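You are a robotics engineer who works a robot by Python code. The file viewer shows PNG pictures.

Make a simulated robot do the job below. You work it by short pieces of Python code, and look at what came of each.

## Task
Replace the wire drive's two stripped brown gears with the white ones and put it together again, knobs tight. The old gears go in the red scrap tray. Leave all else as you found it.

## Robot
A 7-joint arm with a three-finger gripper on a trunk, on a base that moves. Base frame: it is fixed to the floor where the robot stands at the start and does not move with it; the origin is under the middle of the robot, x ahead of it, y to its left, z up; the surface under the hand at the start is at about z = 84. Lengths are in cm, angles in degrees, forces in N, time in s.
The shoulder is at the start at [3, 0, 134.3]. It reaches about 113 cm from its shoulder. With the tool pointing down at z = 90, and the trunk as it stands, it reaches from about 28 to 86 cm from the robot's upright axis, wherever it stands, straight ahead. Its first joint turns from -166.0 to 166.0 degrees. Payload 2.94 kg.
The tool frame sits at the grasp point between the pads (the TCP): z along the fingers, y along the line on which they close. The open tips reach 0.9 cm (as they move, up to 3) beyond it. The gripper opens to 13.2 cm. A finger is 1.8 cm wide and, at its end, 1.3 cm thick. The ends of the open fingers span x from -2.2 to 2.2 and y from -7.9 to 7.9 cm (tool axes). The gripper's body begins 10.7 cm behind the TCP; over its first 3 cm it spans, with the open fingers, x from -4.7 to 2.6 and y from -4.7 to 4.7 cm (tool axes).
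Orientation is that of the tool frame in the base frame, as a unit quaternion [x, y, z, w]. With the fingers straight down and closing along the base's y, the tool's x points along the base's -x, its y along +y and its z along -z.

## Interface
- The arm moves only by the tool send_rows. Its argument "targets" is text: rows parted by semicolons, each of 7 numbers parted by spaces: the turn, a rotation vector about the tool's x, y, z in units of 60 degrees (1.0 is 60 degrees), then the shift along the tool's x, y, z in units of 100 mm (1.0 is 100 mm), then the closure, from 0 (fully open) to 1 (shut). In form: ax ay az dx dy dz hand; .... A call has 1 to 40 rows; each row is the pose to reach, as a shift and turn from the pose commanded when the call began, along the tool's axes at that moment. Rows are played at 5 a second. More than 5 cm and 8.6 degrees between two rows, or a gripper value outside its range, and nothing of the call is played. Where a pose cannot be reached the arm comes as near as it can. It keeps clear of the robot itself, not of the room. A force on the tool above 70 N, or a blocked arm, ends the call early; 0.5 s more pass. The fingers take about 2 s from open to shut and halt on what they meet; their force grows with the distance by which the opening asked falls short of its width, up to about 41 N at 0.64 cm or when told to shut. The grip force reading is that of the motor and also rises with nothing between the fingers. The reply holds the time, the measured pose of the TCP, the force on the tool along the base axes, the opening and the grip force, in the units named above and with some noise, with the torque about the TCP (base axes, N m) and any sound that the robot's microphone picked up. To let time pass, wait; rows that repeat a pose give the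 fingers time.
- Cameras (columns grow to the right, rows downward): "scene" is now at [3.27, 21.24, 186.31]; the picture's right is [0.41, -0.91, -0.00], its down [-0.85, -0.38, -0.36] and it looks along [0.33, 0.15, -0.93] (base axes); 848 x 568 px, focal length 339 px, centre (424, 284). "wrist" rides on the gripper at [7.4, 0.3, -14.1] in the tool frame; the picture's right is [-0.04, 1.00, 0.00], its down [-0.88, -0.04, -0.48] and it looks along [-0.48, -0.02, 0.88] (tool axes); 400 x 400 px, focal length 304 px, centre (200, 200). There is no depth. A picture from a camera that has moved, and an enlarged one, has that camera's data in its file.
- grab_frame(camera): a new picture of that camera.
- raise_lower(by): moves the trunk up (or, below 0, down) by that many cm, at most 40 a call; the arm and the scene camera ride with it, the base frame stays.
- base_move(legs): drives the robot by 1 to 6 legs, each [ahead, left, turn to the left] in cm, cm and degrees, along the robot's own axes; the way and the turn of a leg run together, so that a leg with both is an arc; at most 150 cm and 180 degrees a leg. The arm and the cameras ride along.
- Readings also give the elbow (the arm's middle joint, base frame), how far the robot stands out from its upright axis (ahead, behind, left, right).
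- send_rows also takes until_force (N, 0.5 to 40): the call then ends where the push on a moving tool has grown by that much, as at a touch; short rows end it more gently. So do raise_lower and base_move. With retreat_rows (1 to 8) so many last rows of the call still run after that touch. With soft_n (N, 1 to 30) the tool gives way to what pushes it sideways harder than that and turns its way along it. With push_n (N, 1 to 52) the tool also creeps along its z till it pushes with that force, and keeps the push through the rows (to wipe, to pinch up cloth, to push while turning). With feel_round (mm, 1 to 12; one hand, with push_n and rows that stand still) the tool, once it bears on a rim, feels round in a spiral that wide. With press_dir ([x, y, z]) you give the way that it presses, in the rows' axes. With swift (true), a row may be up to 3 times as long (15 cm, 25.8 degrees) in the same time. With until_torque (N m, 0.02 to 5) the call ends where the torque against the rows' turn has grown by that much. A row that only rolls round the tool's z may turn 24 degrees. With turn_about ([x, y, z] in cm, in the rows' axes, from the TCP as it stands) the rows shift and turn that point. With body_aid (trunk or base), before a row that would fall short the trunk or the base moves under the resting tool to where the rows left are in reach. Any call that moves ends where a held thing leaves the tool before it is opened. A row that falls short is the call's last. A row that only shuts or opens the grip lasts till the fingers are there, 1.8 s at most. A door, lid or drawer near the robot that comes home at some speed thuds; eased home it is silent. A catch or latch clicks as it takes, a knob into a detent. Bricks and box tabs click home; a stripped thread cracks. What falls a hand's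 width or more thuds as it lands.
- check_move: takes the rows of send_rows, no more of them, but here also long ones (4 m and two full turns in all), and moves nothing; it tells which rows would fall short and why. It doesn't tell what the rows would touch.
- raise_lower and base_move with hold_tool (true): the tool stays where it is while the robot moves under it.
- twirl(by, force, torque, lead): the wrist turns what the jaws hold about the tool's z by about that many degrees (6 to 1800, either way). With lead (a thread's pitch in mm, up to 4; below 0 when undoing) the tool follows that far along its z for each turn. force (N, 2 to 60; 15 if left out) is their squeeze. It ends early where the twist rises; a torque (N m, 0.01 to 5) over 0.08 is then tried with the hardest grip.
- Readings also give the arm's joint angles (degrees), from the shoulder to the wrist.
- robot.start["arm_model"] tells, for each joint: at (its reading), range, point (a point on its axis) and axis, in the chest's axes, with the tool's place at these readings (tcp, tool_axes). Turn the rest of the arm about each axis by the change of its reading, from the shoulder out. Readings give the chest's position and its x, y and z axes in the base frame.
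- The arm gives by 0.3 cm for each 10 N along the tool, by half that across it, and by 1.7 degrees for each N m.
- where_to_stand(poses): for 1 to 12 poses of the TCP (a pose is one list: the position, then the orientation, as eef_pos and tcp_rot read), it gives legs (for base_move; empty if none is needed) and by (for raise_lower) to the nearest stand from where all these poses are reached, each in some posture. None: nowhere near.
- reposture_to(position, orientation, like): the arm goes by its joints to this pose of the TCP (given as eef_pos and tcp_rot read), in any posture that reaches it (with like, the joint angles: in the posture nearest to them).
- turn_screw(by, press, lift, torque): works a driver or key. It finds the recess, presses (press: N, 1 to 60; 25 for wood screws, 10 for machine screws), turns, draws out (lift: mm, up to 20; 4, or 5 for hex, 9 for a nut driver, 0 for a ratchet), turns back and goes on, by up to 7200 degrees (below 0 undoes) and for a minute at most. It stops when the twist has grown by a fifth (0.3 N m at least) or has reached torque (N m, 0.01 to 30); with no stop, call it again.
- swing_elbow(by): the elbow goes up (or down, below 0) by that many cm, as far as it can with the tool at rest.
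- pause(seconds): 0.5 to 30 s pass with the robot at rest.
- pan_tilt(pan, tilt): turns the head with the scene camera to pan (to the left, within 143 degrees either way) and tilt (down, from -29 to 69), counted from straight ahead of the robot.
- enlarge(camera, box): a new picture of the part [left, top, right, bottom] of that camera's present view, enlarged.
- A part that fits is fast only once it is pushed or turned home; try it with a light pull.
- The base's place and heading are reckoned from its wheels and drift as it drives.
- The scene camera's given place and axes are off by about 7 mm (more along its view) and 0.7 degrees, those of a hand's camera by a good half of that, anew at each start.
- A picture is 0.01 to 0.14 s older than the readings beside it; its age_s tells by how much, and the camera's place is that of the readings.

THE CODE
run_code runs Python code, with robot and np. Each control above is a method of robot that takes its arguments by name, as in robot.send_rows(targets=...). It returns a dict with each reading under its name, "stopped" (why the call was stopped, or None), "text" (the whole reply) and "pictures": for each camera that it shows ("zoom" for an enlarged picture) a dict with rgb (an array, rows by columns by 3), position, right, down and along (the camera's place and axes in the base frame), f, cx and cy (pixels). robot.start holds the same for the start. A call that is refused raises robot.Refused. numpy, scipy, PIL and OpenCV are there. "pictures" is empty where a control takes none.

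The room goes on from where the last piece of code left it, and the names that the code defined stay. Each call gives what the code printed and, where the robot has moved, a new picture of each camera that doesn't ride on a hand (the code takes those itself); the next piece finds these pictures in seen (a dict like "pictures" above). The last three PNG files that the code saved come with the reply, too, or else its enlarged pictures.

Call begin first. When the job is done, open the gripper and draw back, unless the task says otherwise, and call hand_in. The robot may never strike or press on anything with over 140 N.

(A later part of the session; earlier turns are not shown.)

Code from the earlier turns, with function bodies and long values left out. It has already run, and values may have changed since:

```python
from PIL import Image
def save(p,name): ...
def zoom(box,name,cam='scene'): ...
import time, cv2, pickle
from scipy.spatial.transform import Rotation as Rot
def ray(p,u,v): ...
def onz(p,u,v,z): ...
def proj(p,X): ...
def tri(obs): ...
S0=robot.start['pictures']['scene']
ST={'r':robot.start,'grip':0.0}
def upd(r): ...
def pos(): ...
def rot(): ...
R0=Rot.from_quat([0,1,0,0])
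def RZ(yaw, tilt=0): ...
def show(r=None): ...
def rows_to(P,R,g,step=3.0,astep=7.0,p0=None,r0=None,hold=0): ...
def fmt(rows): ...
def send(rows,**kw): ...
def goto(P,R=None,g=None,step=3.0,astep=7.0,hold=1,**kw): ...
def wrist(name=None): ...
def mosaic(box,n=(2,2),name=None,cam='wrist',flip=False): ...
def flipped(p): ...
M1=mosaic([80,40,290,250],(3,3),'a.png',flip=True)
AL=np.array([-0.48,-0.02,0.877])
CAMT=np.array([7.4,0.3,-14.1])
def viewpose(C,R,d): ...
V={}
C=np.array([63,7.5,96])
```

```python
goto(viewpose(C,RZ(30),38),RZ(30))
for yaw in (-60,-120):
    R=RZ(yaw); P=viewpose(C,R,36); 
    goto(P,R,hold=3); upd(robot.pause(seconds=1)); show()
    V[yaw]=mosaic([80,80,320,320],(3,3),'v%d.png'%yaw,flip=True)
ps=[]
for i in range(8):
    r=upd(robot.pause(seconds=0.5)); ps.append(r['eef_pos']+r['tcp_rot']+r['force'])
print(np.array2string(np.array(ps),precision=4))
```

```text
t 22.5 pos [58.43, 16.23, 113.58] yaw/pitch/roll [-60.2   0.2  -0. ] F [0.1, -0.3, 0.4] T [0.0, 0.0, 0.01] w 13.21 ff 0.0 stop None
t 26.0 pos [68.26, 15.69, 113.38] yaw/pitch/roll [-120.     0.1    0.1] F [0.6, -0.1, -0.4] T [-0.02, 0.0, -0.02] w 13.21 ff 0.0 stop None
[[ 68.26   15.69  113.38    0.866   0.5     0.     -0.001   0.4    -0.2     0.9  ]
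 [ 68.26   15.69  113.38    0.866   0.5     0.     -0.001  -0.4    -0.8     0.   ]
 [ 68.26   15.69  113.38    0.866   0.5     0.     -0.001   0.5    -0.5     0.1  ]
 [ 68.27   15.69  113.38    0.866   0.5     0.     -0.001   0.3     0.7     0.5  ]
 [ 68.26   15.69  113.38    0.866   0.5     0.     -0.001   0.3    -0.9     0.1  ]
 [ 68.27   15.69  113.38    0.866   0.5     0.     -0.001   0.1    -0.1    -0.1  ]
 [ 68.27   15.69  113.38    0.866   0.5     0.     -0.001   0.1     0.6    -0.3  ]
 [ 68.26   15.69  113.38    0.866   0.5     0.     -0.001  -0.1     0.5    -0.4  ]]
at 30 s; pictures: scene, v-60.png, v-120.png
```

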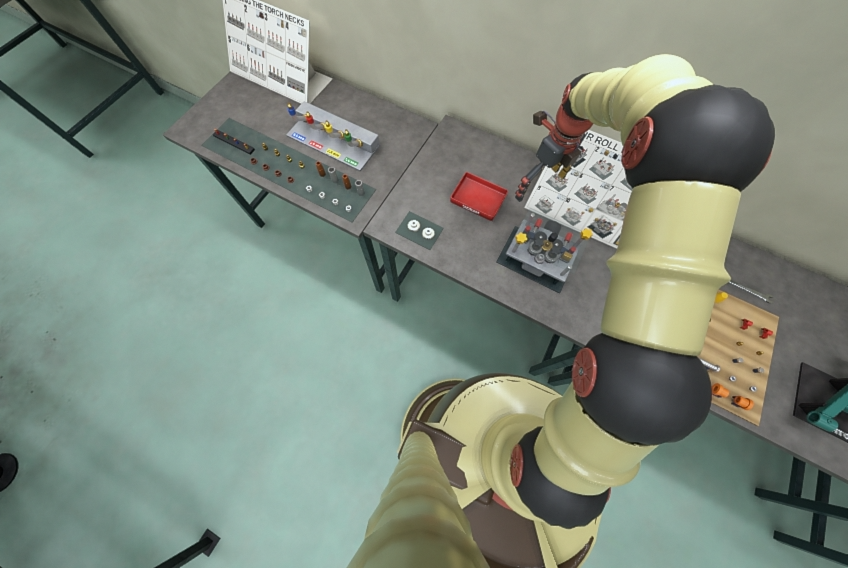

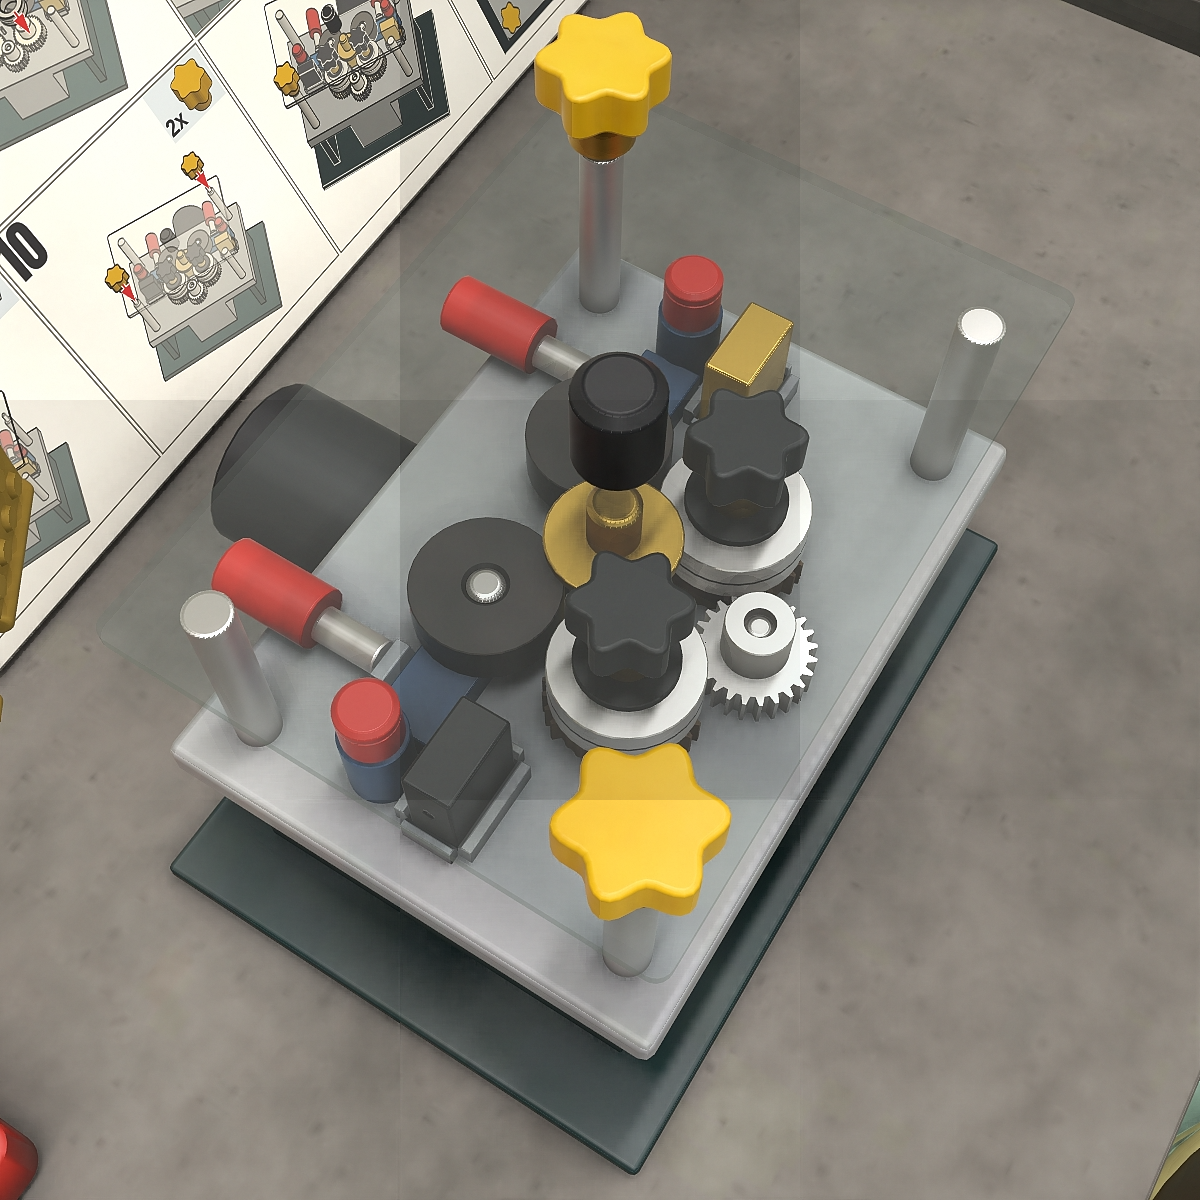

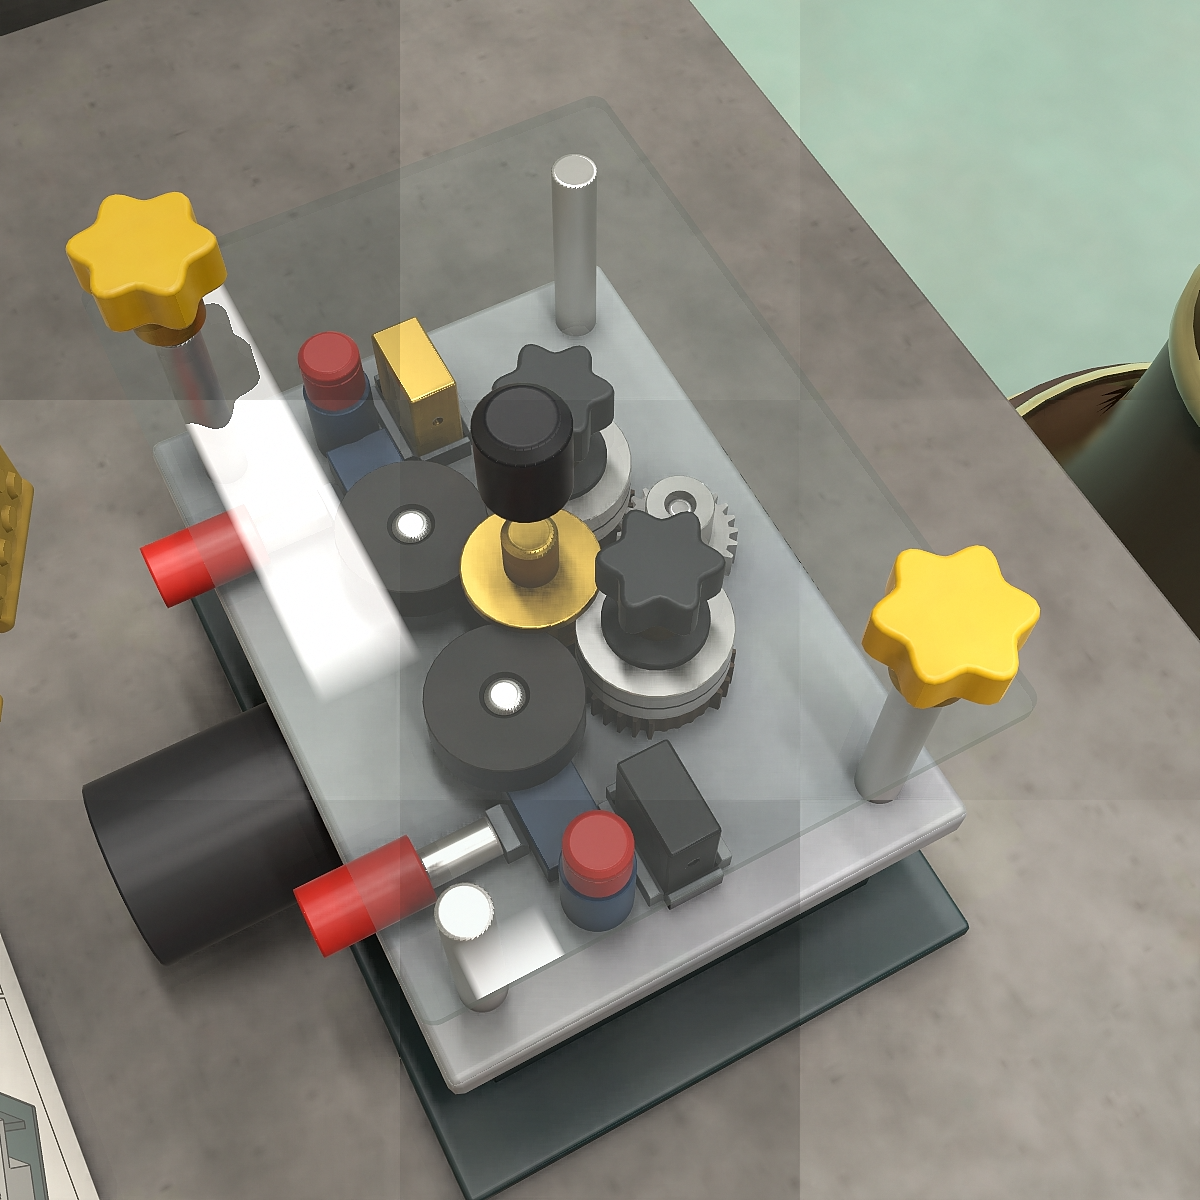

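```python
from scipy.optimize import least_squares
V['m1']=M1
OBS={'m1':dict(postBL=(278,343),postFR=(1091,899),pinL=(521,560),pinR=(758,568),pinion=(638,853),redL=(306,530),redR=(984,553),handle=(666,548),yL=(195,843),yR=(1070,303),bL=(516,701),bR=(785,712)),
0:dict(postBL=(356,314),postFR=(1077,753),pinL=(575,520),pinR=(785,527),pinion=(677,758),redL=(382,484),redR=(986,503),handle=(697,441),yL=(273,665),yR=(1060,252),bL=(566,602),bR=(807,609)),
60:dict(postBL=(723,260),postFR=(658,1053),pinR=(816,729),pinion=(528,755),redL=(617,387),redR=(941,880),handle=(703,531),yL=(302,350),bL=(559,558),bR=(673,753)),
120:dict(postBL=(984,472),postFR=(160,805),pinL=(726,656),pinR=(611,835),pinion=(449,620),redL=(827,483),redR=(492,997),handle=(597,560),yL=(582,188),yR=(616,1068),bR=(451,691)),
-60:dict(postBL=(207,614),postFR=(981,326),pinL=(485,583),pinion=(759,628),redL=(366,709),redR=(693,277),handle=(619,384),yL=(640,820),yR=(603,58),bL=(630,600),bR=(747,434)),
-120:dict(postBL=(465,911),postFR=(574,171),pinL=(505,694),pinR=(411,524),redL=(598,843),redR=(329,355),handle=(522,417),yL=(955,611),yR=(143,247),bL=(660,560))}
names=list(OBS['m1'])
def corr(p,dl):
    # dl in the frame of a flipped picture's camera
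    q=dict(p); A=np.c_[p['right'],p['down'],p['along']]
    q['position']=p['position']+A@dl[:3]; A2=A@Rot.from_rotvec(dl[3:6],degrees=True).as_matrix()
    q['right'],q['down'],q['along']=A2.T
    return q
X0=np.array([tri([(V[k],*OBS[k][n]) for k in OBS if n in OBS[k]])[0] for n in names])
def res(x):
    dl=x[:6]; X=x[6:].reshape(-1,3); out=[]
    for k in OBS:
        q=corr(V[k],dl)
        for n,uv in OBS[k].items(): out+=list(proj(q,X[names.index(n)])-uv)
    return np.r_[out,dl[:3]/0.4*1.5,dl[3:]/0.4*1.5]
x0=np.r_[np.zeros(6),X0.ravel()]
print('rms before',np.sqrt(np.mean(res(x0)**2)))
s=least_squares(res,x0); DL=s.x[:6]; print(DL,'rms',np.sqrt(np.mean(s.fun**2)))
cov=np.linalg.inv(s.jac.T@s.jac)*np.mean(s.fun**2); print('sd',np.sqrt(np.diag(cov))[:9])
LM={n:s.x[6:].reshape(-1,3)[i] for i,n in enumerate(names)}
for n in names: print(n,LM[n])
for k in OBS:
    q=corr(V[k],DL); print(k,np.array([proj(q,LM[n])-uv for n,uv in OBS[k].items()]).T.round(1))
```

```text
rms before 6.498242621925095
[-0.86  0.02 -0.   -0.17  1.11  1.32] rms 2.476866008464759
sd [0.1  0.32 0.56 0.17 0.16 0.13 0.03 0.03 0.65]
postBL [70.13 12.86 97.93]
postFR [57.45 -2.25 97.94]
pinL [66.16  7.74 94.13]
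pinR [65.57  2.39 94.2 ]
pinion [59.52  5.79 93.95]
redL [66.67 12.52 95.58]
redR [65.06 -2.34 95.64]
handle [ 63.8    5.31 100.96]
yL [ 59.17  14.03 100.91]
yR [ 68.41  -3.48 100.88]
bL [62.07  8.2  97.35]
bR [61.47  2.85 97.34]
m1 [[-0.9 -0.8  0.9  0.3 -0.7 -0.3 -0.6 -0.8  0.6 -0.7  0.6 -0.1]
 [ 0.7 -1.  -0.2 -0.4  2.2 -0.   0.3  0.7 -6.2  2.3  0.2  0.5]]
0 [[-4.5 -3.  -2.8 -2.  -4.2 -4.1 -3.  -4.5 -5.3 -3.  -3.5 -4.4]
 [-2.4 -2.9 -1.4 -2.8 -1.2 -2.1 -3.1 -3.  -1.  -2.9 -1.7  0.5]]
60 [[ 1.   0.7  2.3  1.   0.4  2.   1.7 -2.9  0.9  0.7]
 [ 2.9  3.6  1.7  2.1  2.9  1.9  3.2  3.5  3.5  1.4]]
120 [[ 0.8 -2.1  0.2 -1.   0.5 -0.6 -1.2 -1.4 -2.3 -1.3 -0.4]
 [ 2.5 -0.1  2.4  0.7  0.6  2.3  0.8  1.5  4.2  2.2  0.6]]
-60 [[ 1.6  0.6  1.9  0.8  0.7  1.3  0.7  3.7  0.4  0.   0.5]
 [-4.2 -3.3 -2.7 -3.1 -4.5 -2.3 -3.8 -4.5 -3.  -3.3 -3.1]]
-120 [[3.4 4.1 3.3 4.3 3.8 4.  3.6 5.  1.8 3.1]
 [1.2 3.2 1.8 0.6 1.8 2.2 1.6 3.4 1.3 1.6]]
at 30 s; pictures: none, as the robot has not moved
```

```python
goto([60,5,116],RZ(-40)); goto([58,-18,105],RZ(0),hold=2); show()
def setgrip(g,n=1):
    ST['grip']=g
    return send([np.r_[np.zeros(6),g]]*n)
ims=[];GW=[]
for g in (0.3,0.5,0.6,0.7,0.8,0.9,1.0):
    r=setgrip(g,3); GW.append((g,r['grip_width'],r['finger_force'])); 
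    if g in (0.6,0.7,0.8,1.0): ims.append(mosaic([70,70,330,330],(1,1),flip=True)['rgb'])
print(GW)
Image.fromarray(np.vstack([np.hstack(ims[:2]),np.hstack(ims[2:])])).save('a.png')
G1=mosaic([130,110,270,250],(2,2),'b.png',flip=True)
q=corr(G1,DL); print(proj(q,pos()),proj(G1,pos()))
u,v=proj(S0,pos()+[0,0,5]); zoom([u-45,v-30,u+45,v+30],'c.png')
```

```text
t 36.6 pos [58.0, -18.0, 105.17] yaw/pitch/roll [ 0.   0.1 -0.2] F [0.9, -0.3, 0.4] T [-0.01, -0.02, -0.06] w 13.21 ff 0.1 stop None
[(0.3, 9.18, 0.1), (0.5, 6.59, 0.1), (0.6, 5.27, 0.2), (0.7, 4.01, 0.0), (0.8, 2.62, 0.1), (0.9, 1.27, 0.0), (1.0, 0.0, 33.7)]
[436.87 312.38] [375.76 321.26]
at 46 s; pictures: scene, a.png, b.png, c.png
```

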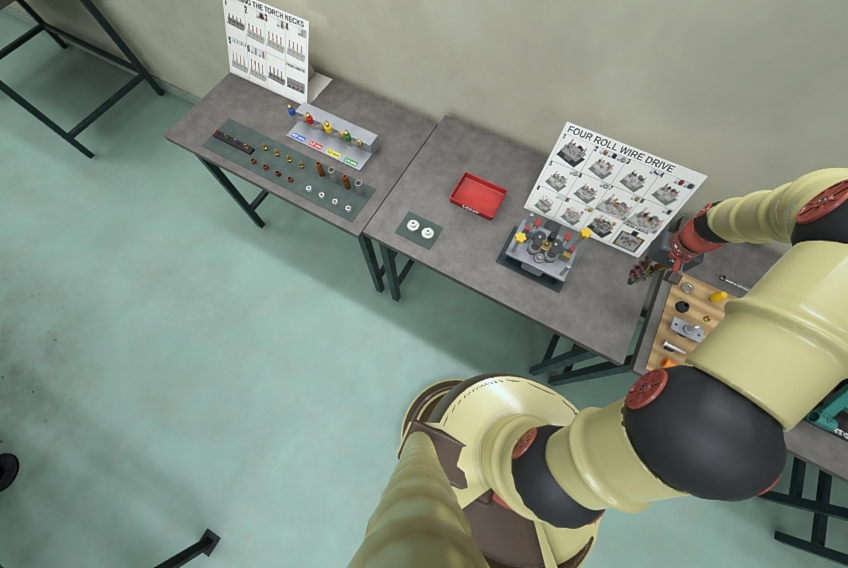

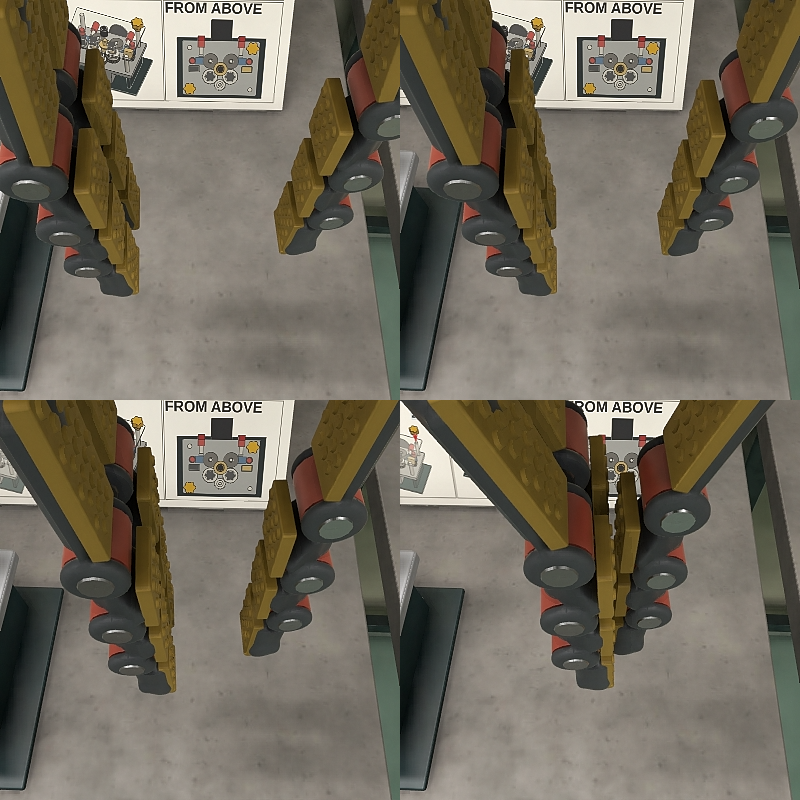

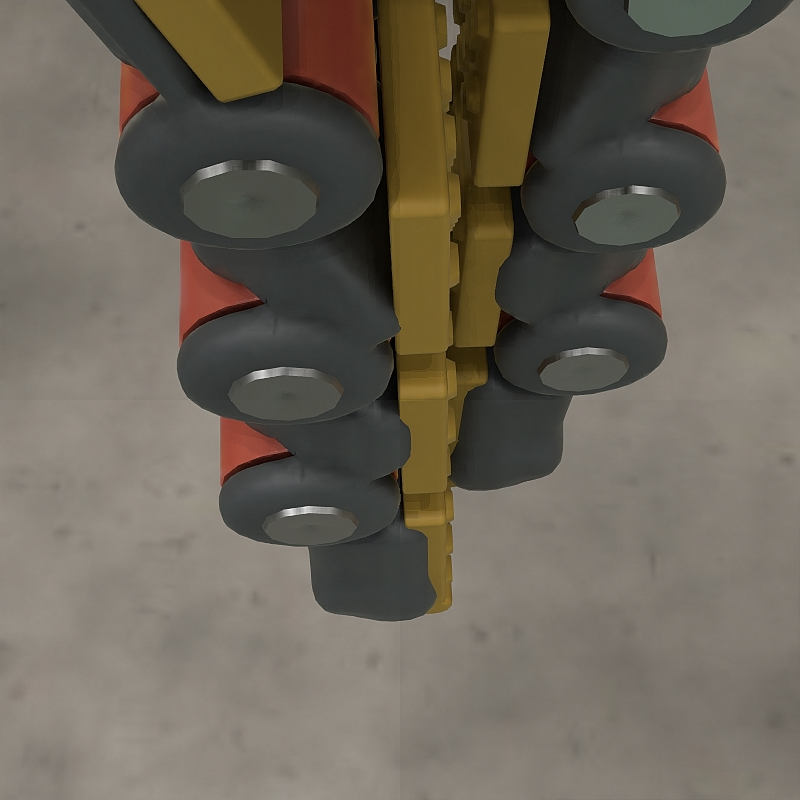

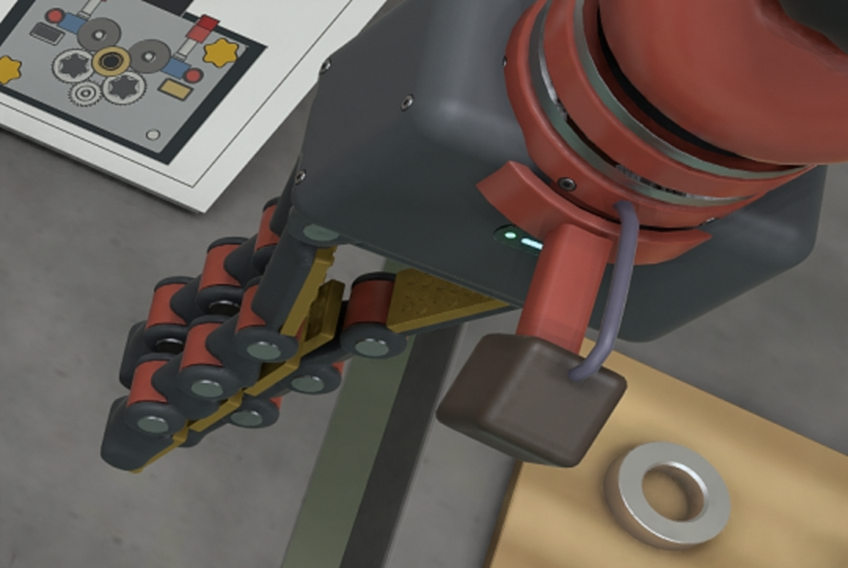

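```python
def W(w): return float(np.clip(1-w/13.2,0,1))
def fine(P,R=None,tol=0.03,n=3):
    R=R or rot()
    for i in range(n):
        e=np.array(P)-pos(); a=(rot().inv()*R).magnitude()*180/np.pi
        if np.linalg.norm(e)<tol and a<0.25: break
        goto(P,R,hold=2)
    return np.array(P)-pos()
def down(dist,f=3,step=0.1,**kw):
    n=int(np.ceil(dist/step)); r=None
    while n>0:
        m=min(n,40); n-=m
        dl=rot().inv().apply([0,0,-step])/10
        r=send([np.r_[0,0,0,dl*k,ST['grip']] for k in range(1,m+1)],until_force=f,**kw)
        if r['stopped']: break
    return r
def meanF(t=1.0):
    r=upd(robot.pause(seconds=t)); return np.array(r['force']),np.array(r['torque'])
setgrip(W(2.6),2)
goto([54,-15,91],RZ(0),hold=2); show()
r=down(8,3,0.15); show(); print(r['text'])
print(meanF()); show()
```

```text
t 48.7 pos [54.04, -15.28, 90.67] yaw/pitch/roll [ 0.1 -0.3 -0.2] F [0.0, 0.6, -0.3] T [-0.02, 0.02, -0.01] w 2.6 ff 0.1 stop None
t 54.7 pos [53.96, -15.08, 86.9] yaw/pitch/roll [ 0.1 -0.2 -0.1] F [0.2, 0.5, 0.4] T [-0.02, 0.03, 0.02] w 2.6 ff 0.0 stop stopped in row 28: the force on the tool changed by as much as was asked; the commanded pose now lies on the row's line, as far along as the tool got
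time_s: 54.7
eef_pos: [53.96, -15.08, 86.9]
tcp_rot: [-0.001, 1.0, -0.001, 0.002]
force: [0.2, 0.5, 0.4]
torque: [-0.02, 0.03, 0.02]
grip_width: 2.6
finger_force: 0.0
joint angles: [16.5, 37.0, 42.0, 83.6, 0.0, 16.8, -16.6]
elbow: [37.54, -10.03, 152.14]
joints allow a turn about the tool's z of: [180.0, -150.0]
trunk travel left (down, up): [-40.7, 13.3]
robot x, y, heading: [-0.39, 0.1, 0.1]
stands out: [59.8, 27.0, 29.8, 27.0]
chest position: [0.81, -0.07, 134.21]
chest axes: [[1.0, 0.0, -0.0052], [0.0, 1.0, 0.0004], [0.0052, -0.0004, 1.0]]
head pan, tilt: [24.0, 68.8]
stopped in row 28: the force on the tool changed by as much as was asked; the commanded pose now lies on the row's line, as far along as the tool got
(array([-0.2,  1.2,  0.6]), array([-0.01,  0.05, -0.04]))
t 55.7 pos [53.9, -15.13, 86.89] yaw/pitch/roll [ 0.1 -0.2 -0.1] F [-0.2, 1.2, 0.6] T [-0.01, 0.05, -0.04] w 2.6 ff 0.2 stop None
at 56 s; pictures: scene
```

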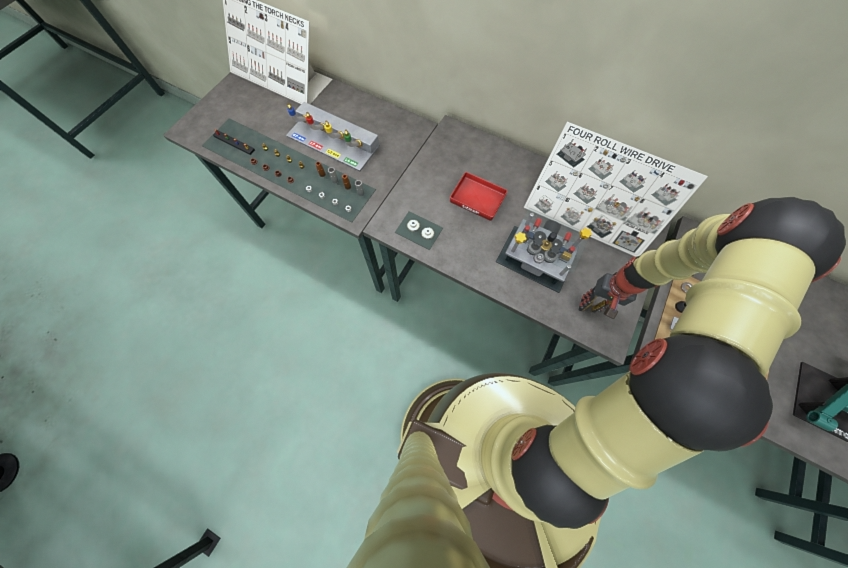

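```python
TIP={2.6:86.9}
def rel(d,step=1.0,hold=1,**kw):
    dl=rot().inv().apply(d)/10; n=int(max(1,np.ceil(np.linalg.norm(d)/step)))
    rows=[np.r_[0,0,0,dl*k/n,ST['grip']] for k in range(1,n+1)]
    r=send(rows+[rows[-1]]*hold,**kw)
    if r['stopped']: print('STOPPED',r['stopped'])
    return r
for w in (1.2,4.0,5.5,13.2):
    rel([0,0,0.8]); setgrip(W(w),3); upd(robot.pause(seconds=0.5))
    r=down(4,2.5,0.1); F,T=meanF(0.6); TIP[w]=pos()[2]; show()
rel([0,0,5]); 
for i in range(5): upd(robot.pause(seconds=0.5)); show()
print(TIP)
```

```text
t 61.5 pos [54.05, -15.11, 86.81] yaw/pitch/roll [ 0.1 -0.2 -0.1] F [0.6, -0.3, 0.3] T [0.0, -0.01, -0.02] w 1.18 ff 0.0 stop None
t 66.9 pos [54.04, -15.03, 87.08] yaw/pitch/roll [ 0.2 -0.1 -0.1] F [0.7, -0.2, -0.2] T [0.02, -0.01, -0.01] w 4.02 ff 0.0 stop None
t 72.6 pos [53.88, -15.04, 86.9] yaw/pitch/roll [ 0.2 -0.1 -0.1] F [-0.5, -0.5, -0.8] T [0.04, 0.03, 0.0] w 5.47 ff 0.1 stop None
t 83.3 pos [53.97, -15.14, 84.88] yaw/pitch/roll [ 0.1 -0.3  0. ] F [0.6, -0.6, -0.1] T [-0.04, 0.02, 0.03] w 13.11 ff 0.1 stop None
t 85.4 pos [54.08, -15.07, 89.77] yaw/pitch/roll [ 0.1 -0.3  0.1] F [0.1, 0.0, -0.5] T [0.02, -0.02, 0.02] w 13.11 ff 0.0 stop None
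t 85.9 pos [54.09, -15.07, 89.76] yaw/pitch/roll [ 0.1 -0.3  0.1] F [-0.4, -0.4, -0.4] T [0.02, -0.02, -0.01] w 13.11 ff 0.1 stop None
t 86.4 pos [54.09, -15.07, 89.76] yaw/pitch/roll [ 0.1 -0.3  0.1] F [1.1, 0.4, 0.4] T [0.0, 0.01, 0.03] w 13.11 ff 0.0 stop None
t 86.9 pos [54.09, -15.07, 89.76] yaw/pitch/roll [ 0.1 -0.3  0.1] F [0.3, 0.3, -0.2] T [0.0, 0.02, 0.03] w 13.11 ff 0.0 stop None
t 87.4 pos [54.09, -15.07, 89.76] yaw/pitch/roll [ 0.1 -0.3  0.1] F [-0.1, 0.3, -0.5] T [-0.01, 0.01, 0.03] w 13.11 ff 0.0 stop None
{2.6: 86.9, 1.2: np.float64(86.81), 4.0: np.float64(87.08), 5.5: np.float64(86.9), 13.2: np.float64(84.88)}
at 87 s; pictures: scene
```

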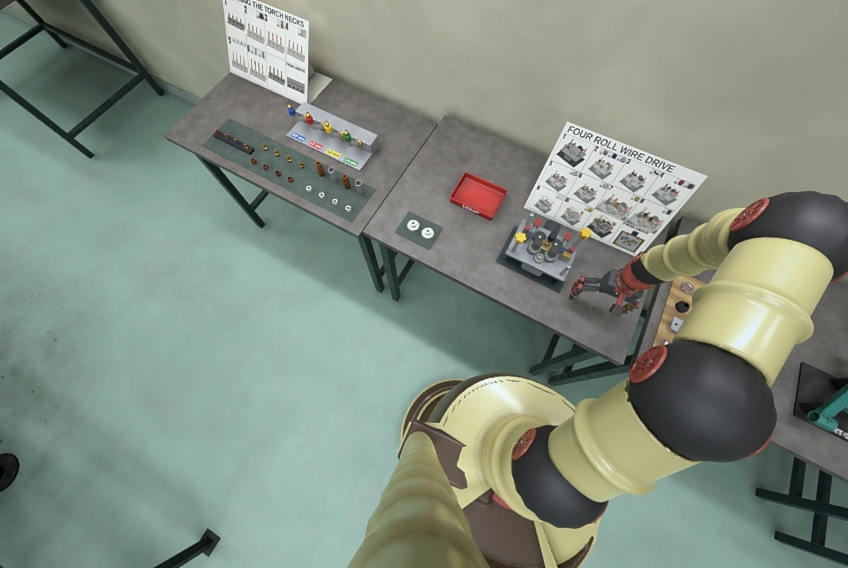

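```python
goto([54,-15,110],RZ(0),g=W(1.2)); goto([LM['yL'][0],LM['yL'][1],108],RZ(0),hold=3); 
print(fine([LM['yL'][0],LM['yL'][1],105.5],RZ(0))); show()
r=down(3.5,2.5,0.08); show(); F,T=meanF(0.6); show(); zt=pos()[2]
print('knob top',zt-86.81+83.95)
rel([0,0,3]); show()
```

```text
[-0.04 -0.11  0.26]
t 95.3 pos [59.21, 14.14, 105.24] yaw/pitch/roll [ 0.2  0.1 -0.1] F [-0.2, 0.7, -0.3] T [0.0, 0.03, -0.01] w 1.17 ff 0.1 stop None
t 100.4 pos [59.15, 14.07, 103.58] yaw/pitch/roll [ 0.2  0.1 -0.1] F [1.2, 0.3, 1.5] T [-0.01, 0.02, 0.0] w 1.17 ff 0.0 stop stopped in row 23: the force on the tool changed by as much as was asked; the commanded pose now lies on the row's line, as far along as the tool got
t 101.0 pos [59.14, 14.06, 103.58] yaw/pitch/roll [ 0.2  0.1 -0.1] F [1.1, 1.3, 1.4] T [0.01, -0.04, -0.04] w 1.17 ff 0.1 stop None
knob top 100.72
t 102.2 pos [59.22, 14.24, 106.69] yaw/pitch/roll [ 0.2  0.1 -0.1] F [0.5, -0.5, -1.0] T [0.02, 0.01, -0.01] w 1.17 ff 0.0 stop None
at 102 s; pictures: scene
```

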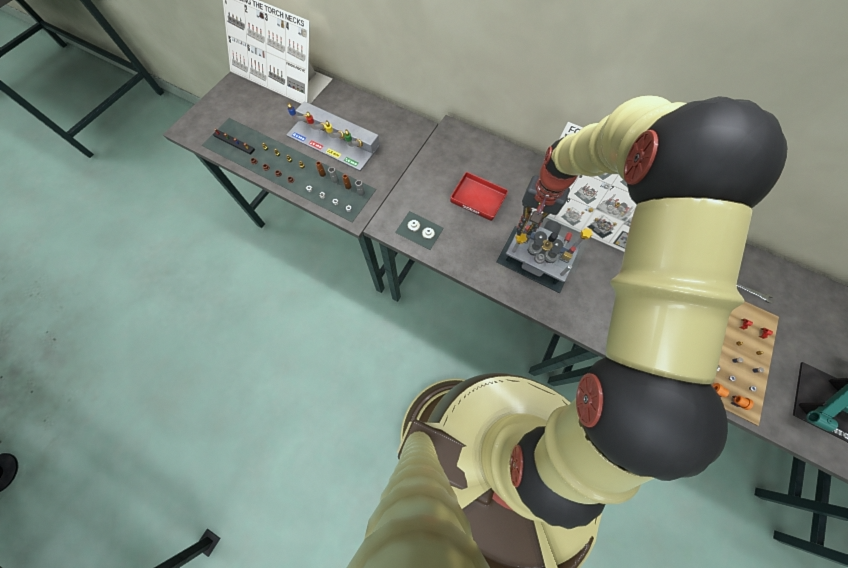

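```python
def res2(x):
    X=x[6:].reshape(-1,3)
    return np.r_[res(x),(X[names.index('yL')][2]-100.72)/0.03*2]
s=least_squares(res2,s.x); DL=s.x[:6]; print(DL)
LM={n:s.x[6:].reshape(-1,3)[i] for i,n in enumerate(names)}
for n in names: print(n,LM[n])
for ax in range(3):
    p0=pos(); log=[]
    for sgn in (1,1,1,1,-1,-1,-1,-1):
        d=np.zeros(3); d[ax]=0.1*sgn
        rel(d,hold=2); log.append(pos()-p0)
    print(ax); print(np.array(log).T)
```

```text
[-0.86  0.11  0.16 -0.17  1.11  1.32]
postBL [70.13 12.86 97.74]
postFR [57.44 -2.25 97.75]
pinL [66.15  7.74 93.93]
pinR [65.57  2.39 94.01]
pinion [59.52  5.79 93.75]
redL [66.67 12.52 95.38]
redR [65.06 -2.34 95.45]
handle [ 63.8    5.31 100.77]
yL [ 59.17  14.03 100.72]
yR [ 68.41  -3.49 100.68]
bL [62.07  8.2  97.16]
bR [61.47  2.85 97.14]
0
[[ 0.12  0.07  0.17  0.36  0.27  0.16  0.02  0.04]
 [-0.15 -0.23 -0.19 -0.14 -0.16 -0.06 -0.19 -0.19]
 [ 0.02  0.01  0.02  0.06 -0.09 -0.18 -0.08 -0.08]]
1
[[-0.15 -0.16 -0.05  0.03 -0.04 -0.04  0.09 -0.2 ]
 [ 0.11  0.32  0.31  0.47  0.38  0.21  0.22  0.06]
 [ 0.06 -0.03  0.03 -0.1   0.03  0.14  0.12  0.14]]
2
[[ 0.    0.14  0.19  0.13  0.15  0.21  0.17  0.3 ]
 [ 0.01 -0.03 -0.05  0.06  0.04  0.02 -0.01  0.02]
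 [ 0.    0.05  0.08  0.26  0.16  0.1  -0.08 -0.07]]
at 119 s; pictures: scene
```

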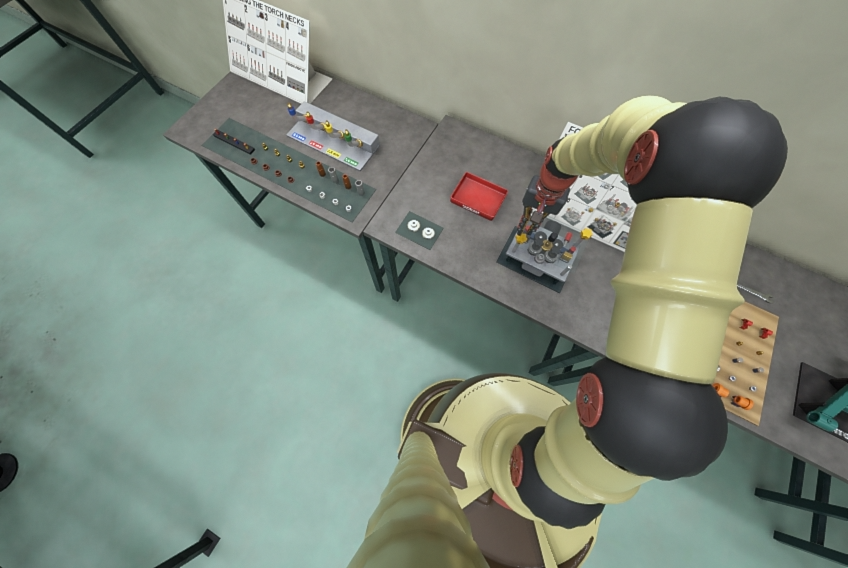

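```python
def cam_look(X,half=35,n=1,name=None):
    p=flipped(wrist()); q=corr(p,DL); u,v=proj(q,X); u=400-u; v=400-v
    u=float(np.clip(u,half,400-half)); v=float(np.clip(v,half,400-half))
    m=mosaic([u-half,v-half,u+half,v+half],(n,n),name,flip=True)
    return corr(m,DL)
setgrip(W(7),2)
goto([58,10,108],RZ(0),hold=3)
Xt=LM['pinion']
p=flipped(wrist()); u,v=400-proj(corr(p,DL),Xt); box=[u-35,v-35,u+35,v+35]; print(box)
log=[];ref=None
for i in range(10):
    d=np.array([0,0.1*(1 if i%2 else -1),0]) if i<6 else np.zeros(3)
    rel(d,hold=3)
    m=corr(mosaic(box,(1,1),flip=True),DL); g=cv2.cvtColor(m['rgb'],cv2.COLOR_RGB2GRAY).astype(np.float32)
    if ref is None: ref=g[120:280,120:280]; save(m,'a.png')
    rr=cv2.matchTemplate(g,ref,cv2.TM_CCOEFF_NORMED); loc=np.array(cv2.minMaxLoc(rr)[3])+80
    log.append(np.r_[pos(),proj(m,Xt),loc,proj(m,Xt)-loc])
print(np.array(log)); print('px per mm',m['f']/np.linalg.norm(m['position']-Xt)/10)
```

```text
[np.float64(118.75573972674795), np.float64(112.54283704365758), np.float64(188.75573972674795), np.float64(182.54283704365758)]
[[ 57.68   9.82 107.94 195.13 197.7  200.   200.    -4.87  -2.3 ]
 [ 57.79  10.16 107.91 211.83 201.83 209.   202.     2.83  -0.17]
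 [ 57.86   9.69 107.91 196.62 209.55 201.   201.    -4.38   8.55]
 [ 57.95   9.86 107.97 202.67 204.17 205.   203.    -2.33   1.17]
 [ 57.95   9.86 107.97 202.62 204.14 205.   203.    -2.38   1.14]
 [ 57.98  10.   107.82 208.34 201.97 209.   205.    -0.66  -3.03]
 [ 57.98  10.   107.82 208.48 202.13 209.   205.    -0.52  -2.87]
 [ 57.98  10.   107.82 208.48 201.96 209.   205.    -0.52  -3.04]
 [ 57.98  10.   107.82 208.34 201.97 209.   205.    -0.66  -3.03]
 [ 57.98  10.   107.82 208.45 201.93 209.   205.    -0.55  -3.07]]
px per mm 5.790828900771735
at 131 s; pictures: scene, a.png
```

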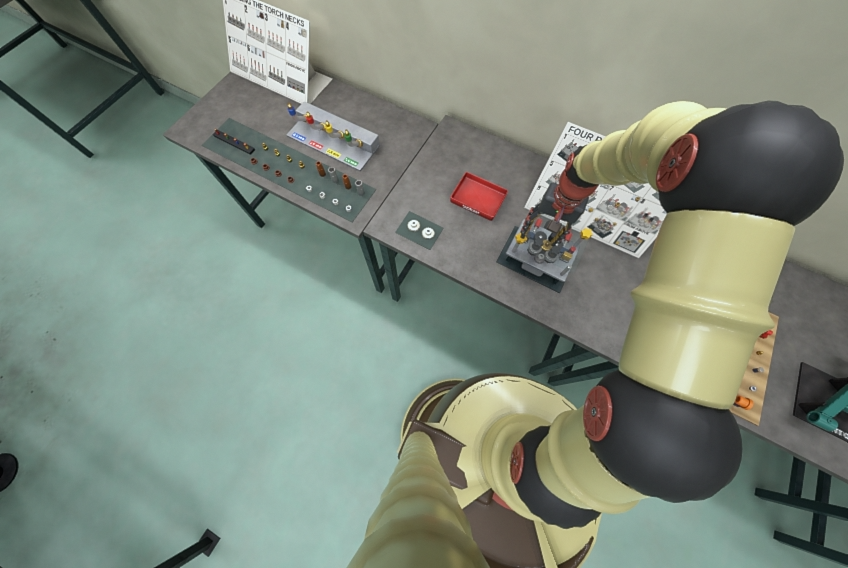

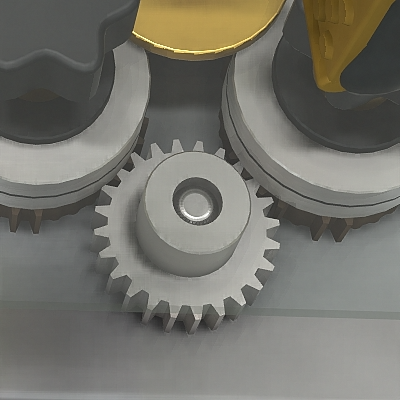

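```python
def ortho(q,c,half=3.0,px=400,grid=True):
    # top view on the plane z=c[2]; up = +x, left = +y
    s=2*half/px; jj,ii=np.meshgrid(np.arange(px)+0.5,np.arange(px)+0.5)
    X=np.stack([c[0]+half-ii*s,c[1]+half-jj*s,np.full_like(ii,c[2])],-1)-q['position']
    z=X@q['along']; u=q['cx']+q['f']*(X@q['right'])/z-0.5; v=q['cy']+q['f']*(X@q['down'])/z-0.5
    im=cv2.remap(q['rgb'],u.astype(np.float32),v.astype(np.float32),cv2.INTER_CUBIC)
    if grid:
        for k in np.arange(-int(half),int(half)+1):
            t=int(round(px/2+k/s))
            for l in np.arange(-int(half),int(half)+1):
                t2=int(round(px/2+l/s)); cv2.drawMarker(im,(t,t2),(255,0,255) if (k or l) else (0,255,0),cv2.MARKER_CROSS,7 if (k or l) else 15,1)
    return im
def tile(ims,n,name):
    ims=list(ims)
    while len(ims)%n: ims.append(np.zeros_like(ims[0]))
    Image.fromarray(np.vstack([np.hstack(ims[i:i+n]) for i in range(0,len(ims),n)])).save(name)
VC={k:corr(V[k],DL) for k in V}
tile([ortho(VC[k],LM[n],2.5) for k in ('m1',-60) for n in ('yL','yR','handle')],3,'a.png')
tile([ortho(VC[k],LM[n],2.5) for k in ('m1',0) for n in ('bL','bR','pinion')],3,'b.png')
d=LM['yL']-LM['yR']; print(d); 
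for a,b in (('pinL','pinR'),('redL','redR'),('bL','bR'),('postBL','yR'),('yL','postFR')):
    d=LM[a]-LM[b]; print(a,b,np.hypot(*d[:2]),np.degrees(np.arctan2(-d[0],d[1])))
```

```text
[-9.25 17.52  0.04]
pinL pinR 5.382022701280583 -6.268564358302554
redL redR 14.950280980866886 -6.1857667353801045
bL bR 5.383688354414955 -6.4426066706166605
postBL yR 16.434903325394114 -6.01738896507207
yL postFR 16.372986366893787 -6.038873683100173
at 131 s; pictures: a.png, b.png
```

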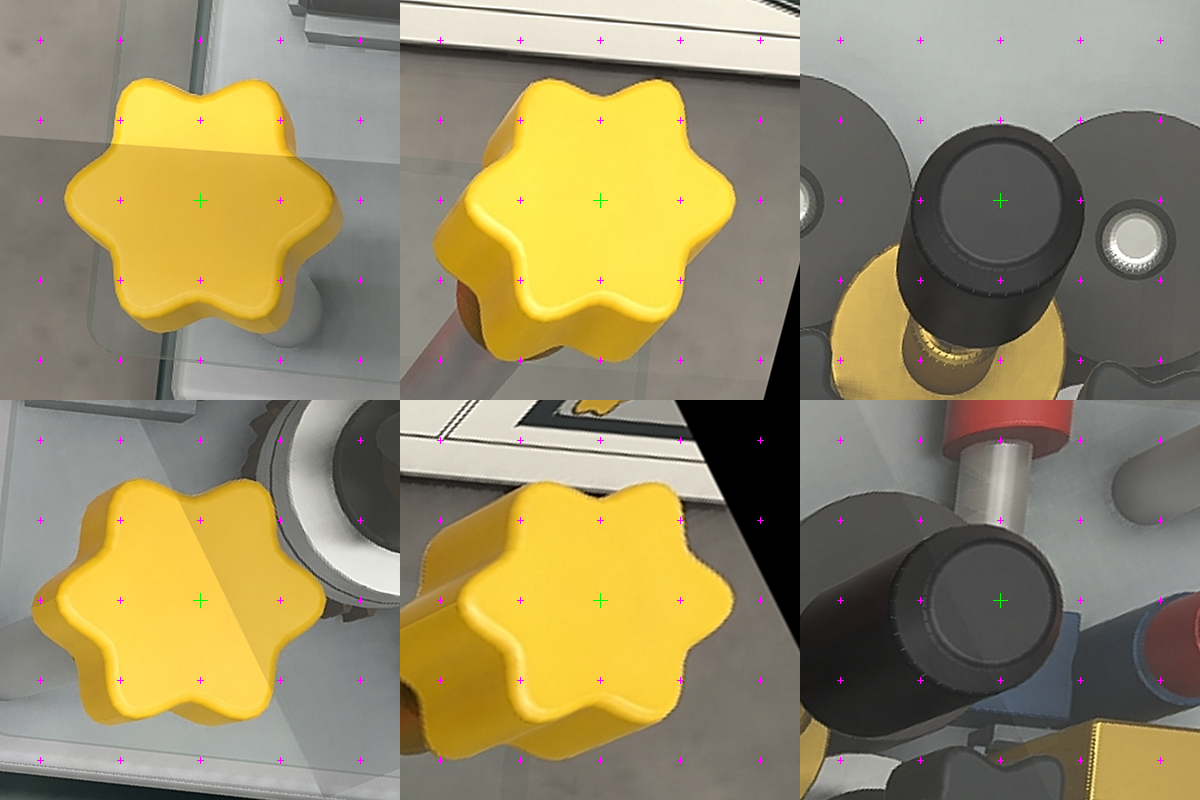

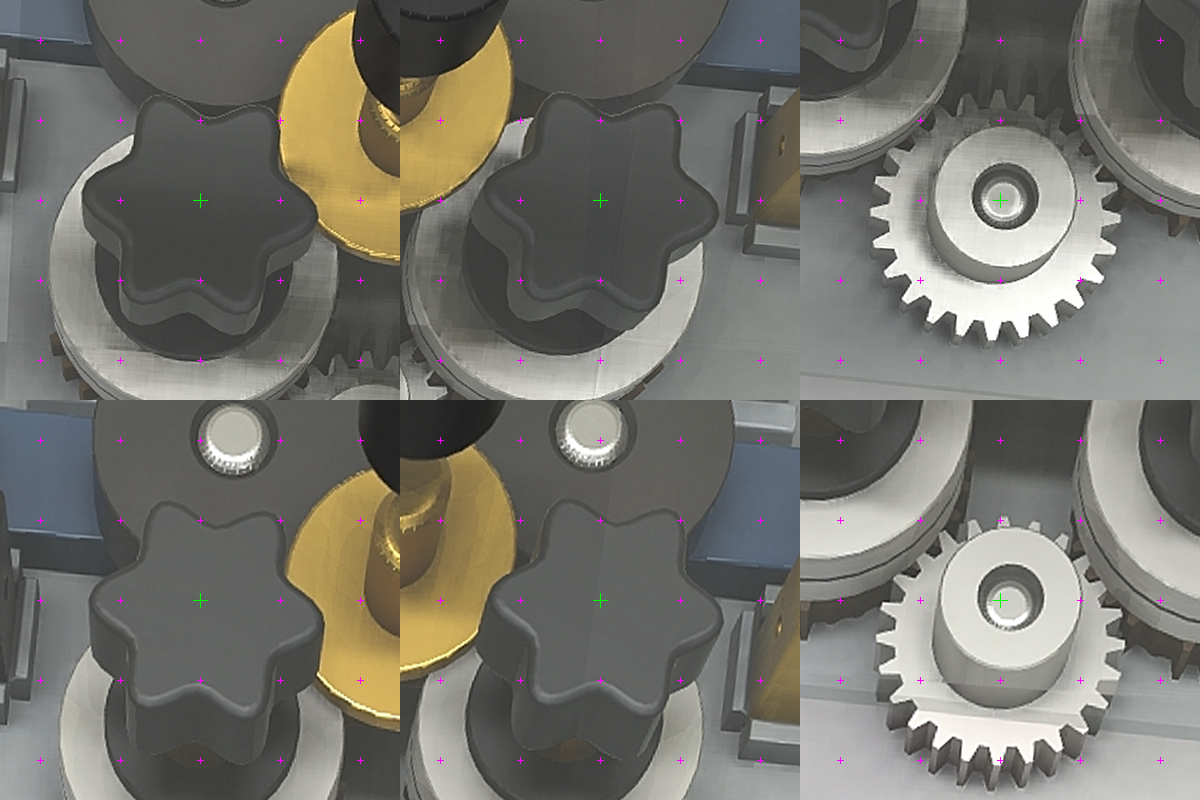

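```python
E={'p':pos(),'R':rot(),'v':0.07**2}
def fuse(L=0.0,A=0.0):
    r=ST['r']; F=np.array(r['force'])
    E['v']+=(0.012*L)**2+(0.002*A)**2+0.015**2
    if np.linalg.norm(F)<3.0:
        K=E['v']/(E['v']+0.08**2); E['p']=E['p']+K*(pos()-E['p']); E['v']*=1-K
        E['R']=E['R']*Rot.from_rotvec(0.5*K*(E['R'].inv()*rot()).as_rotvec())
def resync(v=0.08):
    E['p']=pos(); E['R']=rot(); E['v']=v**2
def mv(P=None,R=None,g=None,step=2.5,astep=7.0,hold=2,quiet=False,nofuse=False,**kw):
    if g is not None: ST['grip']=g
    P=E['p'].copy() if P is None else np.array(P,float); R=E['R'] if R is None else R
    rows=rows_to(P,R,ST['grip'],step,astep,E['p'],E['R'],hold=hold)
    assert len(rows)<=40,len(rows)
    r=send(rows,**kw); d=P-E['p']; L=np.linalg.norm(d); rv=(E['R'].inv()*R).as_rotvec(); A=np.degrees(np.linalg.norm(rv))
    if r['stopped']:
        if not quiet: print('STOPPED',r['stopped'])
        if L>0.02*A/5 and L>1e-6: t=np.clip((pos()-E['p'])@d/L**2,0,1) if A<10 else np.clip((E['R'].inv()*rot()).as_rotvec()@rv/(rv@rv),0,1)
        else: t=np.clip((E['R'].inv()*rot()).as_rotvec()@rv/(rv@rv+1e-12),0,1)
        E['p']=E['p']+t*d; E['R']=E['R']*Rot.from_rotvec(t*rv); E['v']+=0.02**2
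    else:
        E['p']=P; E['R']=R
        if not nofuse and L+A>1e-6: fuse(L,A)
    return r
def mvf(P,R,n=2,**kw):
    for i in range(n+1):
        r=mv(P,R,**kw)
        if r['stopped'] or np.linalg.norm(E['p']-P)<0.03: break
    return r
def dz(d,step=0.5,**kw): return mv(E['p']+[0,0,d],step=step,**kw)
def touch(dist,f=3,step=0.1,**kw):
    while dist>1e-6:
        d=min(dist,39*step); dist-=d
        r=mv(E['p']+[0,0,-d],step=step+1e-6,hold=0,until_force=f,quiet=True,**kw)
        if r['stopped']: break
    return r
def yaw(R=None): return float((( R or E['R'])*R0.inv()).as_euler('zyx',degrees=True)[0])
def sh(): show(); print('   est',E['p'],'yaw %.1f'%yaw())
def toolpt(d): return E['p']+E['R'].apply(d)
setgrip(W(5.0),2)
mvf([*LM['yL'][:2],106],RZ(-30)); sh()
q=cam_look(LM['yL'],60,2,'a.png')
tile([ortho(q,LM['yL'],2.5)],1,'b.png')
```

```text
t 135.8 pos [59.2, 13.95, 105.96] yaw/pitch/roll [-29.8   0.2   0.1] F [-0.5, 0.8, -0.5] T [0.02, 0.04, -0.01] w 5.06 ff 0.0 stop None
   est [ 59.18  14.01 105.99] yaw -30.0
at 136 s; pictures: scene, a.png, b.png
```

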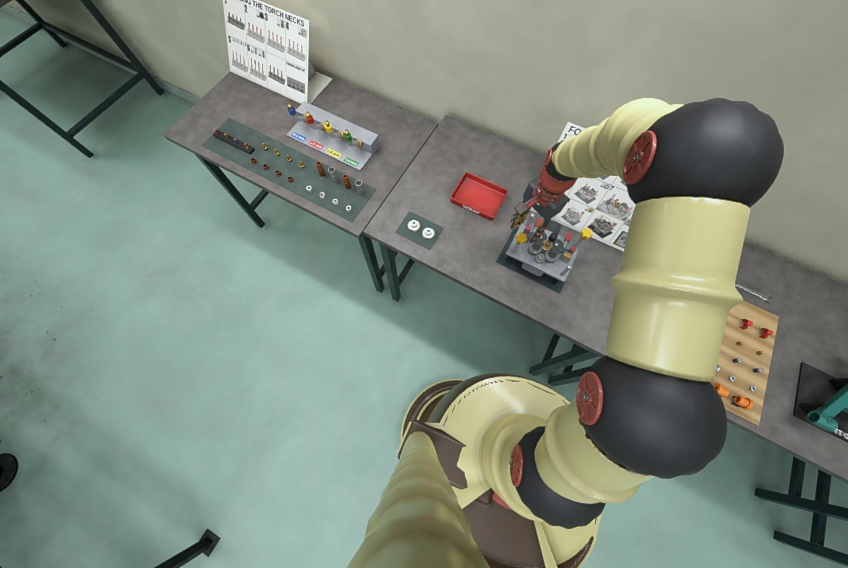

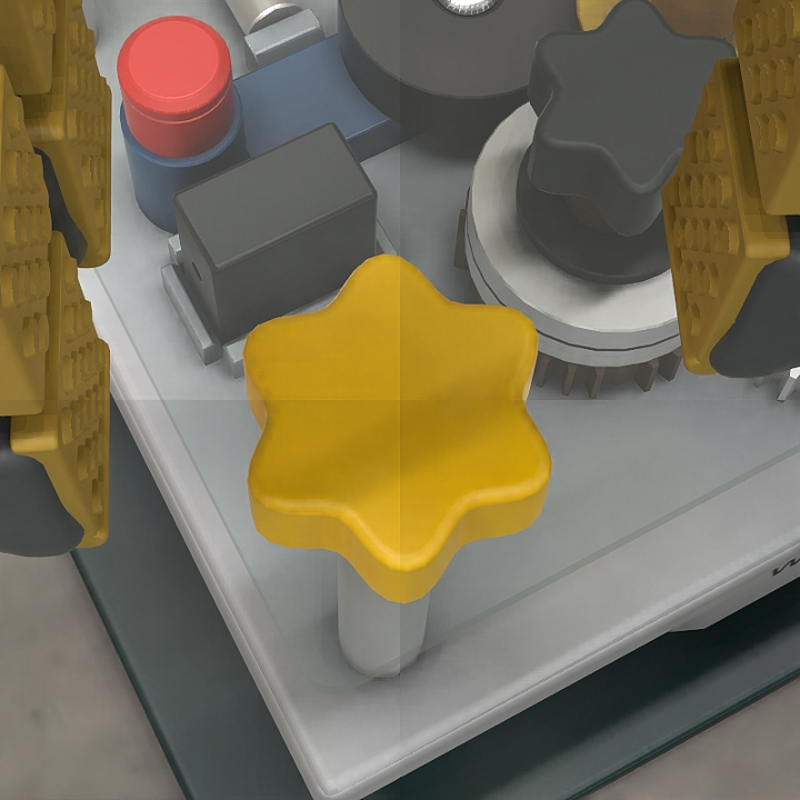

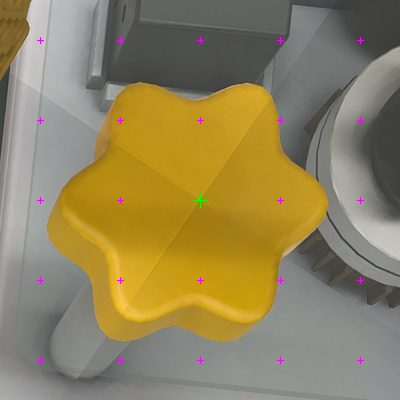

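```python
r=mv([LM['yL'][0]-0.02,LM['yL'][1]+0.03,102.1],step=0.5,until_force=4); sh()
setgrip(W(3.4),2); setgrip(1.0,3); print(meanF()); sh()
mosaic([120,70,280,230],(2,2),'a.png',flip=True)
y0=yaw()
for k in range(1,11):
    r=mv(R=RZ(y0+2*k),hold=2,nofuse=True); print(2*k,'yaw %.1f'%yaw(rot()),r['force'],r['torque'],r['grip_width'],r['finger_force'])
    if abs(r['torque'][2])>1.2: break
print(r['text'])
```

```text
t 138.0 pos [59.11, 13.96, 102.31] yaw/pitch/roll [-29.8   0.2   0.1] F [0.5, 0.1, 0.0] T [0.01, -0.02, 0.01] w 5.06 ff 0.1 stop None
   est [ 59.13  14.02 102.19] yaw -29.9
(array([0.4, 0.9, 0.1]), array([ 0.04, -0.03,  0.07]))
t 141.8 pos [58.97, 14.02, 102.23] yaw/pitch/roll [-29.7   0.3   0.1] F [0.4, 0.9, 0.1] T [0.04, -0.03, 0.07] w 3.2 ff 40.1 stop None
   est [ 59.13  14.02 102.19] yaw -29.9
2 yaw -28.1 [-3.1, 1.0, 2.5] [0.02, -0.04, -0.06] 3.2 40.7
4 yaw -26.1 [-2.1, 1.5, 2.9] [-0.07, 0.16, -0.11] 3.2 40.9
6 yaw -24.2 [-1.7, 1.7, 2.0] [-0.13, 0.17, -0.04] 3.2 41.0
8 yaw -22.1 [-3.2, 0.1, 2.8] [-0.04, 0.18, -0.06] 3.2 41.0
10 yaw -20.1 [-4.1, 0.5, 3.3] [-0.07, 0.16, -0.06] 3.2 40.0
12 yaw -18.1 [-5.9, 1.2, 3.8] [-0.07, 0.17, -0.08] 3.2 40.6
14 yaw -16.1 [-3.8, -2.0, 4.9] [-0.09, 0.18, -0.01] 3.2 40.6
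16 yaw -14.2 [-6.8, -0.8, 4.0] [-0.05, 0.14, -0.07] 3.2 41.3
18 yaw -12.2 [-4.4, 0.9, 4.2] [-0.04, 0.17, -0.06] 3.2 41.0
20 yaw -10.2 [-4.0, 0.5, 3.6] [-0.04, 0.18, -0.03] 3.2 41.4
time_s: 148.8
eef_pos: [58.98, 14.01, 102.23]
tcp_rot: [0.089, 0.996, -0.002, -0.001]
force: [-4.0, 0.5, 3.6]
mean force: [-4.03, 1.22, 3.54]
torque: [-0.04, 0.18, -0.03]
grip_width: 3.2
finger_force: 41.4
joint angles: [-14.0, 25.6, 35.1, 86.2, -0.2, 33.2, 24.3]
elbow: [33.38, 7.53, 161.65]
joints allow a turn about the tool's z of: [140.0, -190.0]
trunk travel left (down, up): [-40.7, 13.3]
robot x, y, heading: [-0.39, 0.1, 0.1]
stands out: [65.1, 27.0, 30.3, 27.0]
chest position: [0.64, 0.34, 134.26]
chest axes: [[1.0, 0.0, -0.0041], [0.0, 1.0, -0.0022], [0.0041, 0.0022, 1.0]]
head pan, tilt: [24.0, 68.8]
at 149 s; pictures: scene, a.png
```

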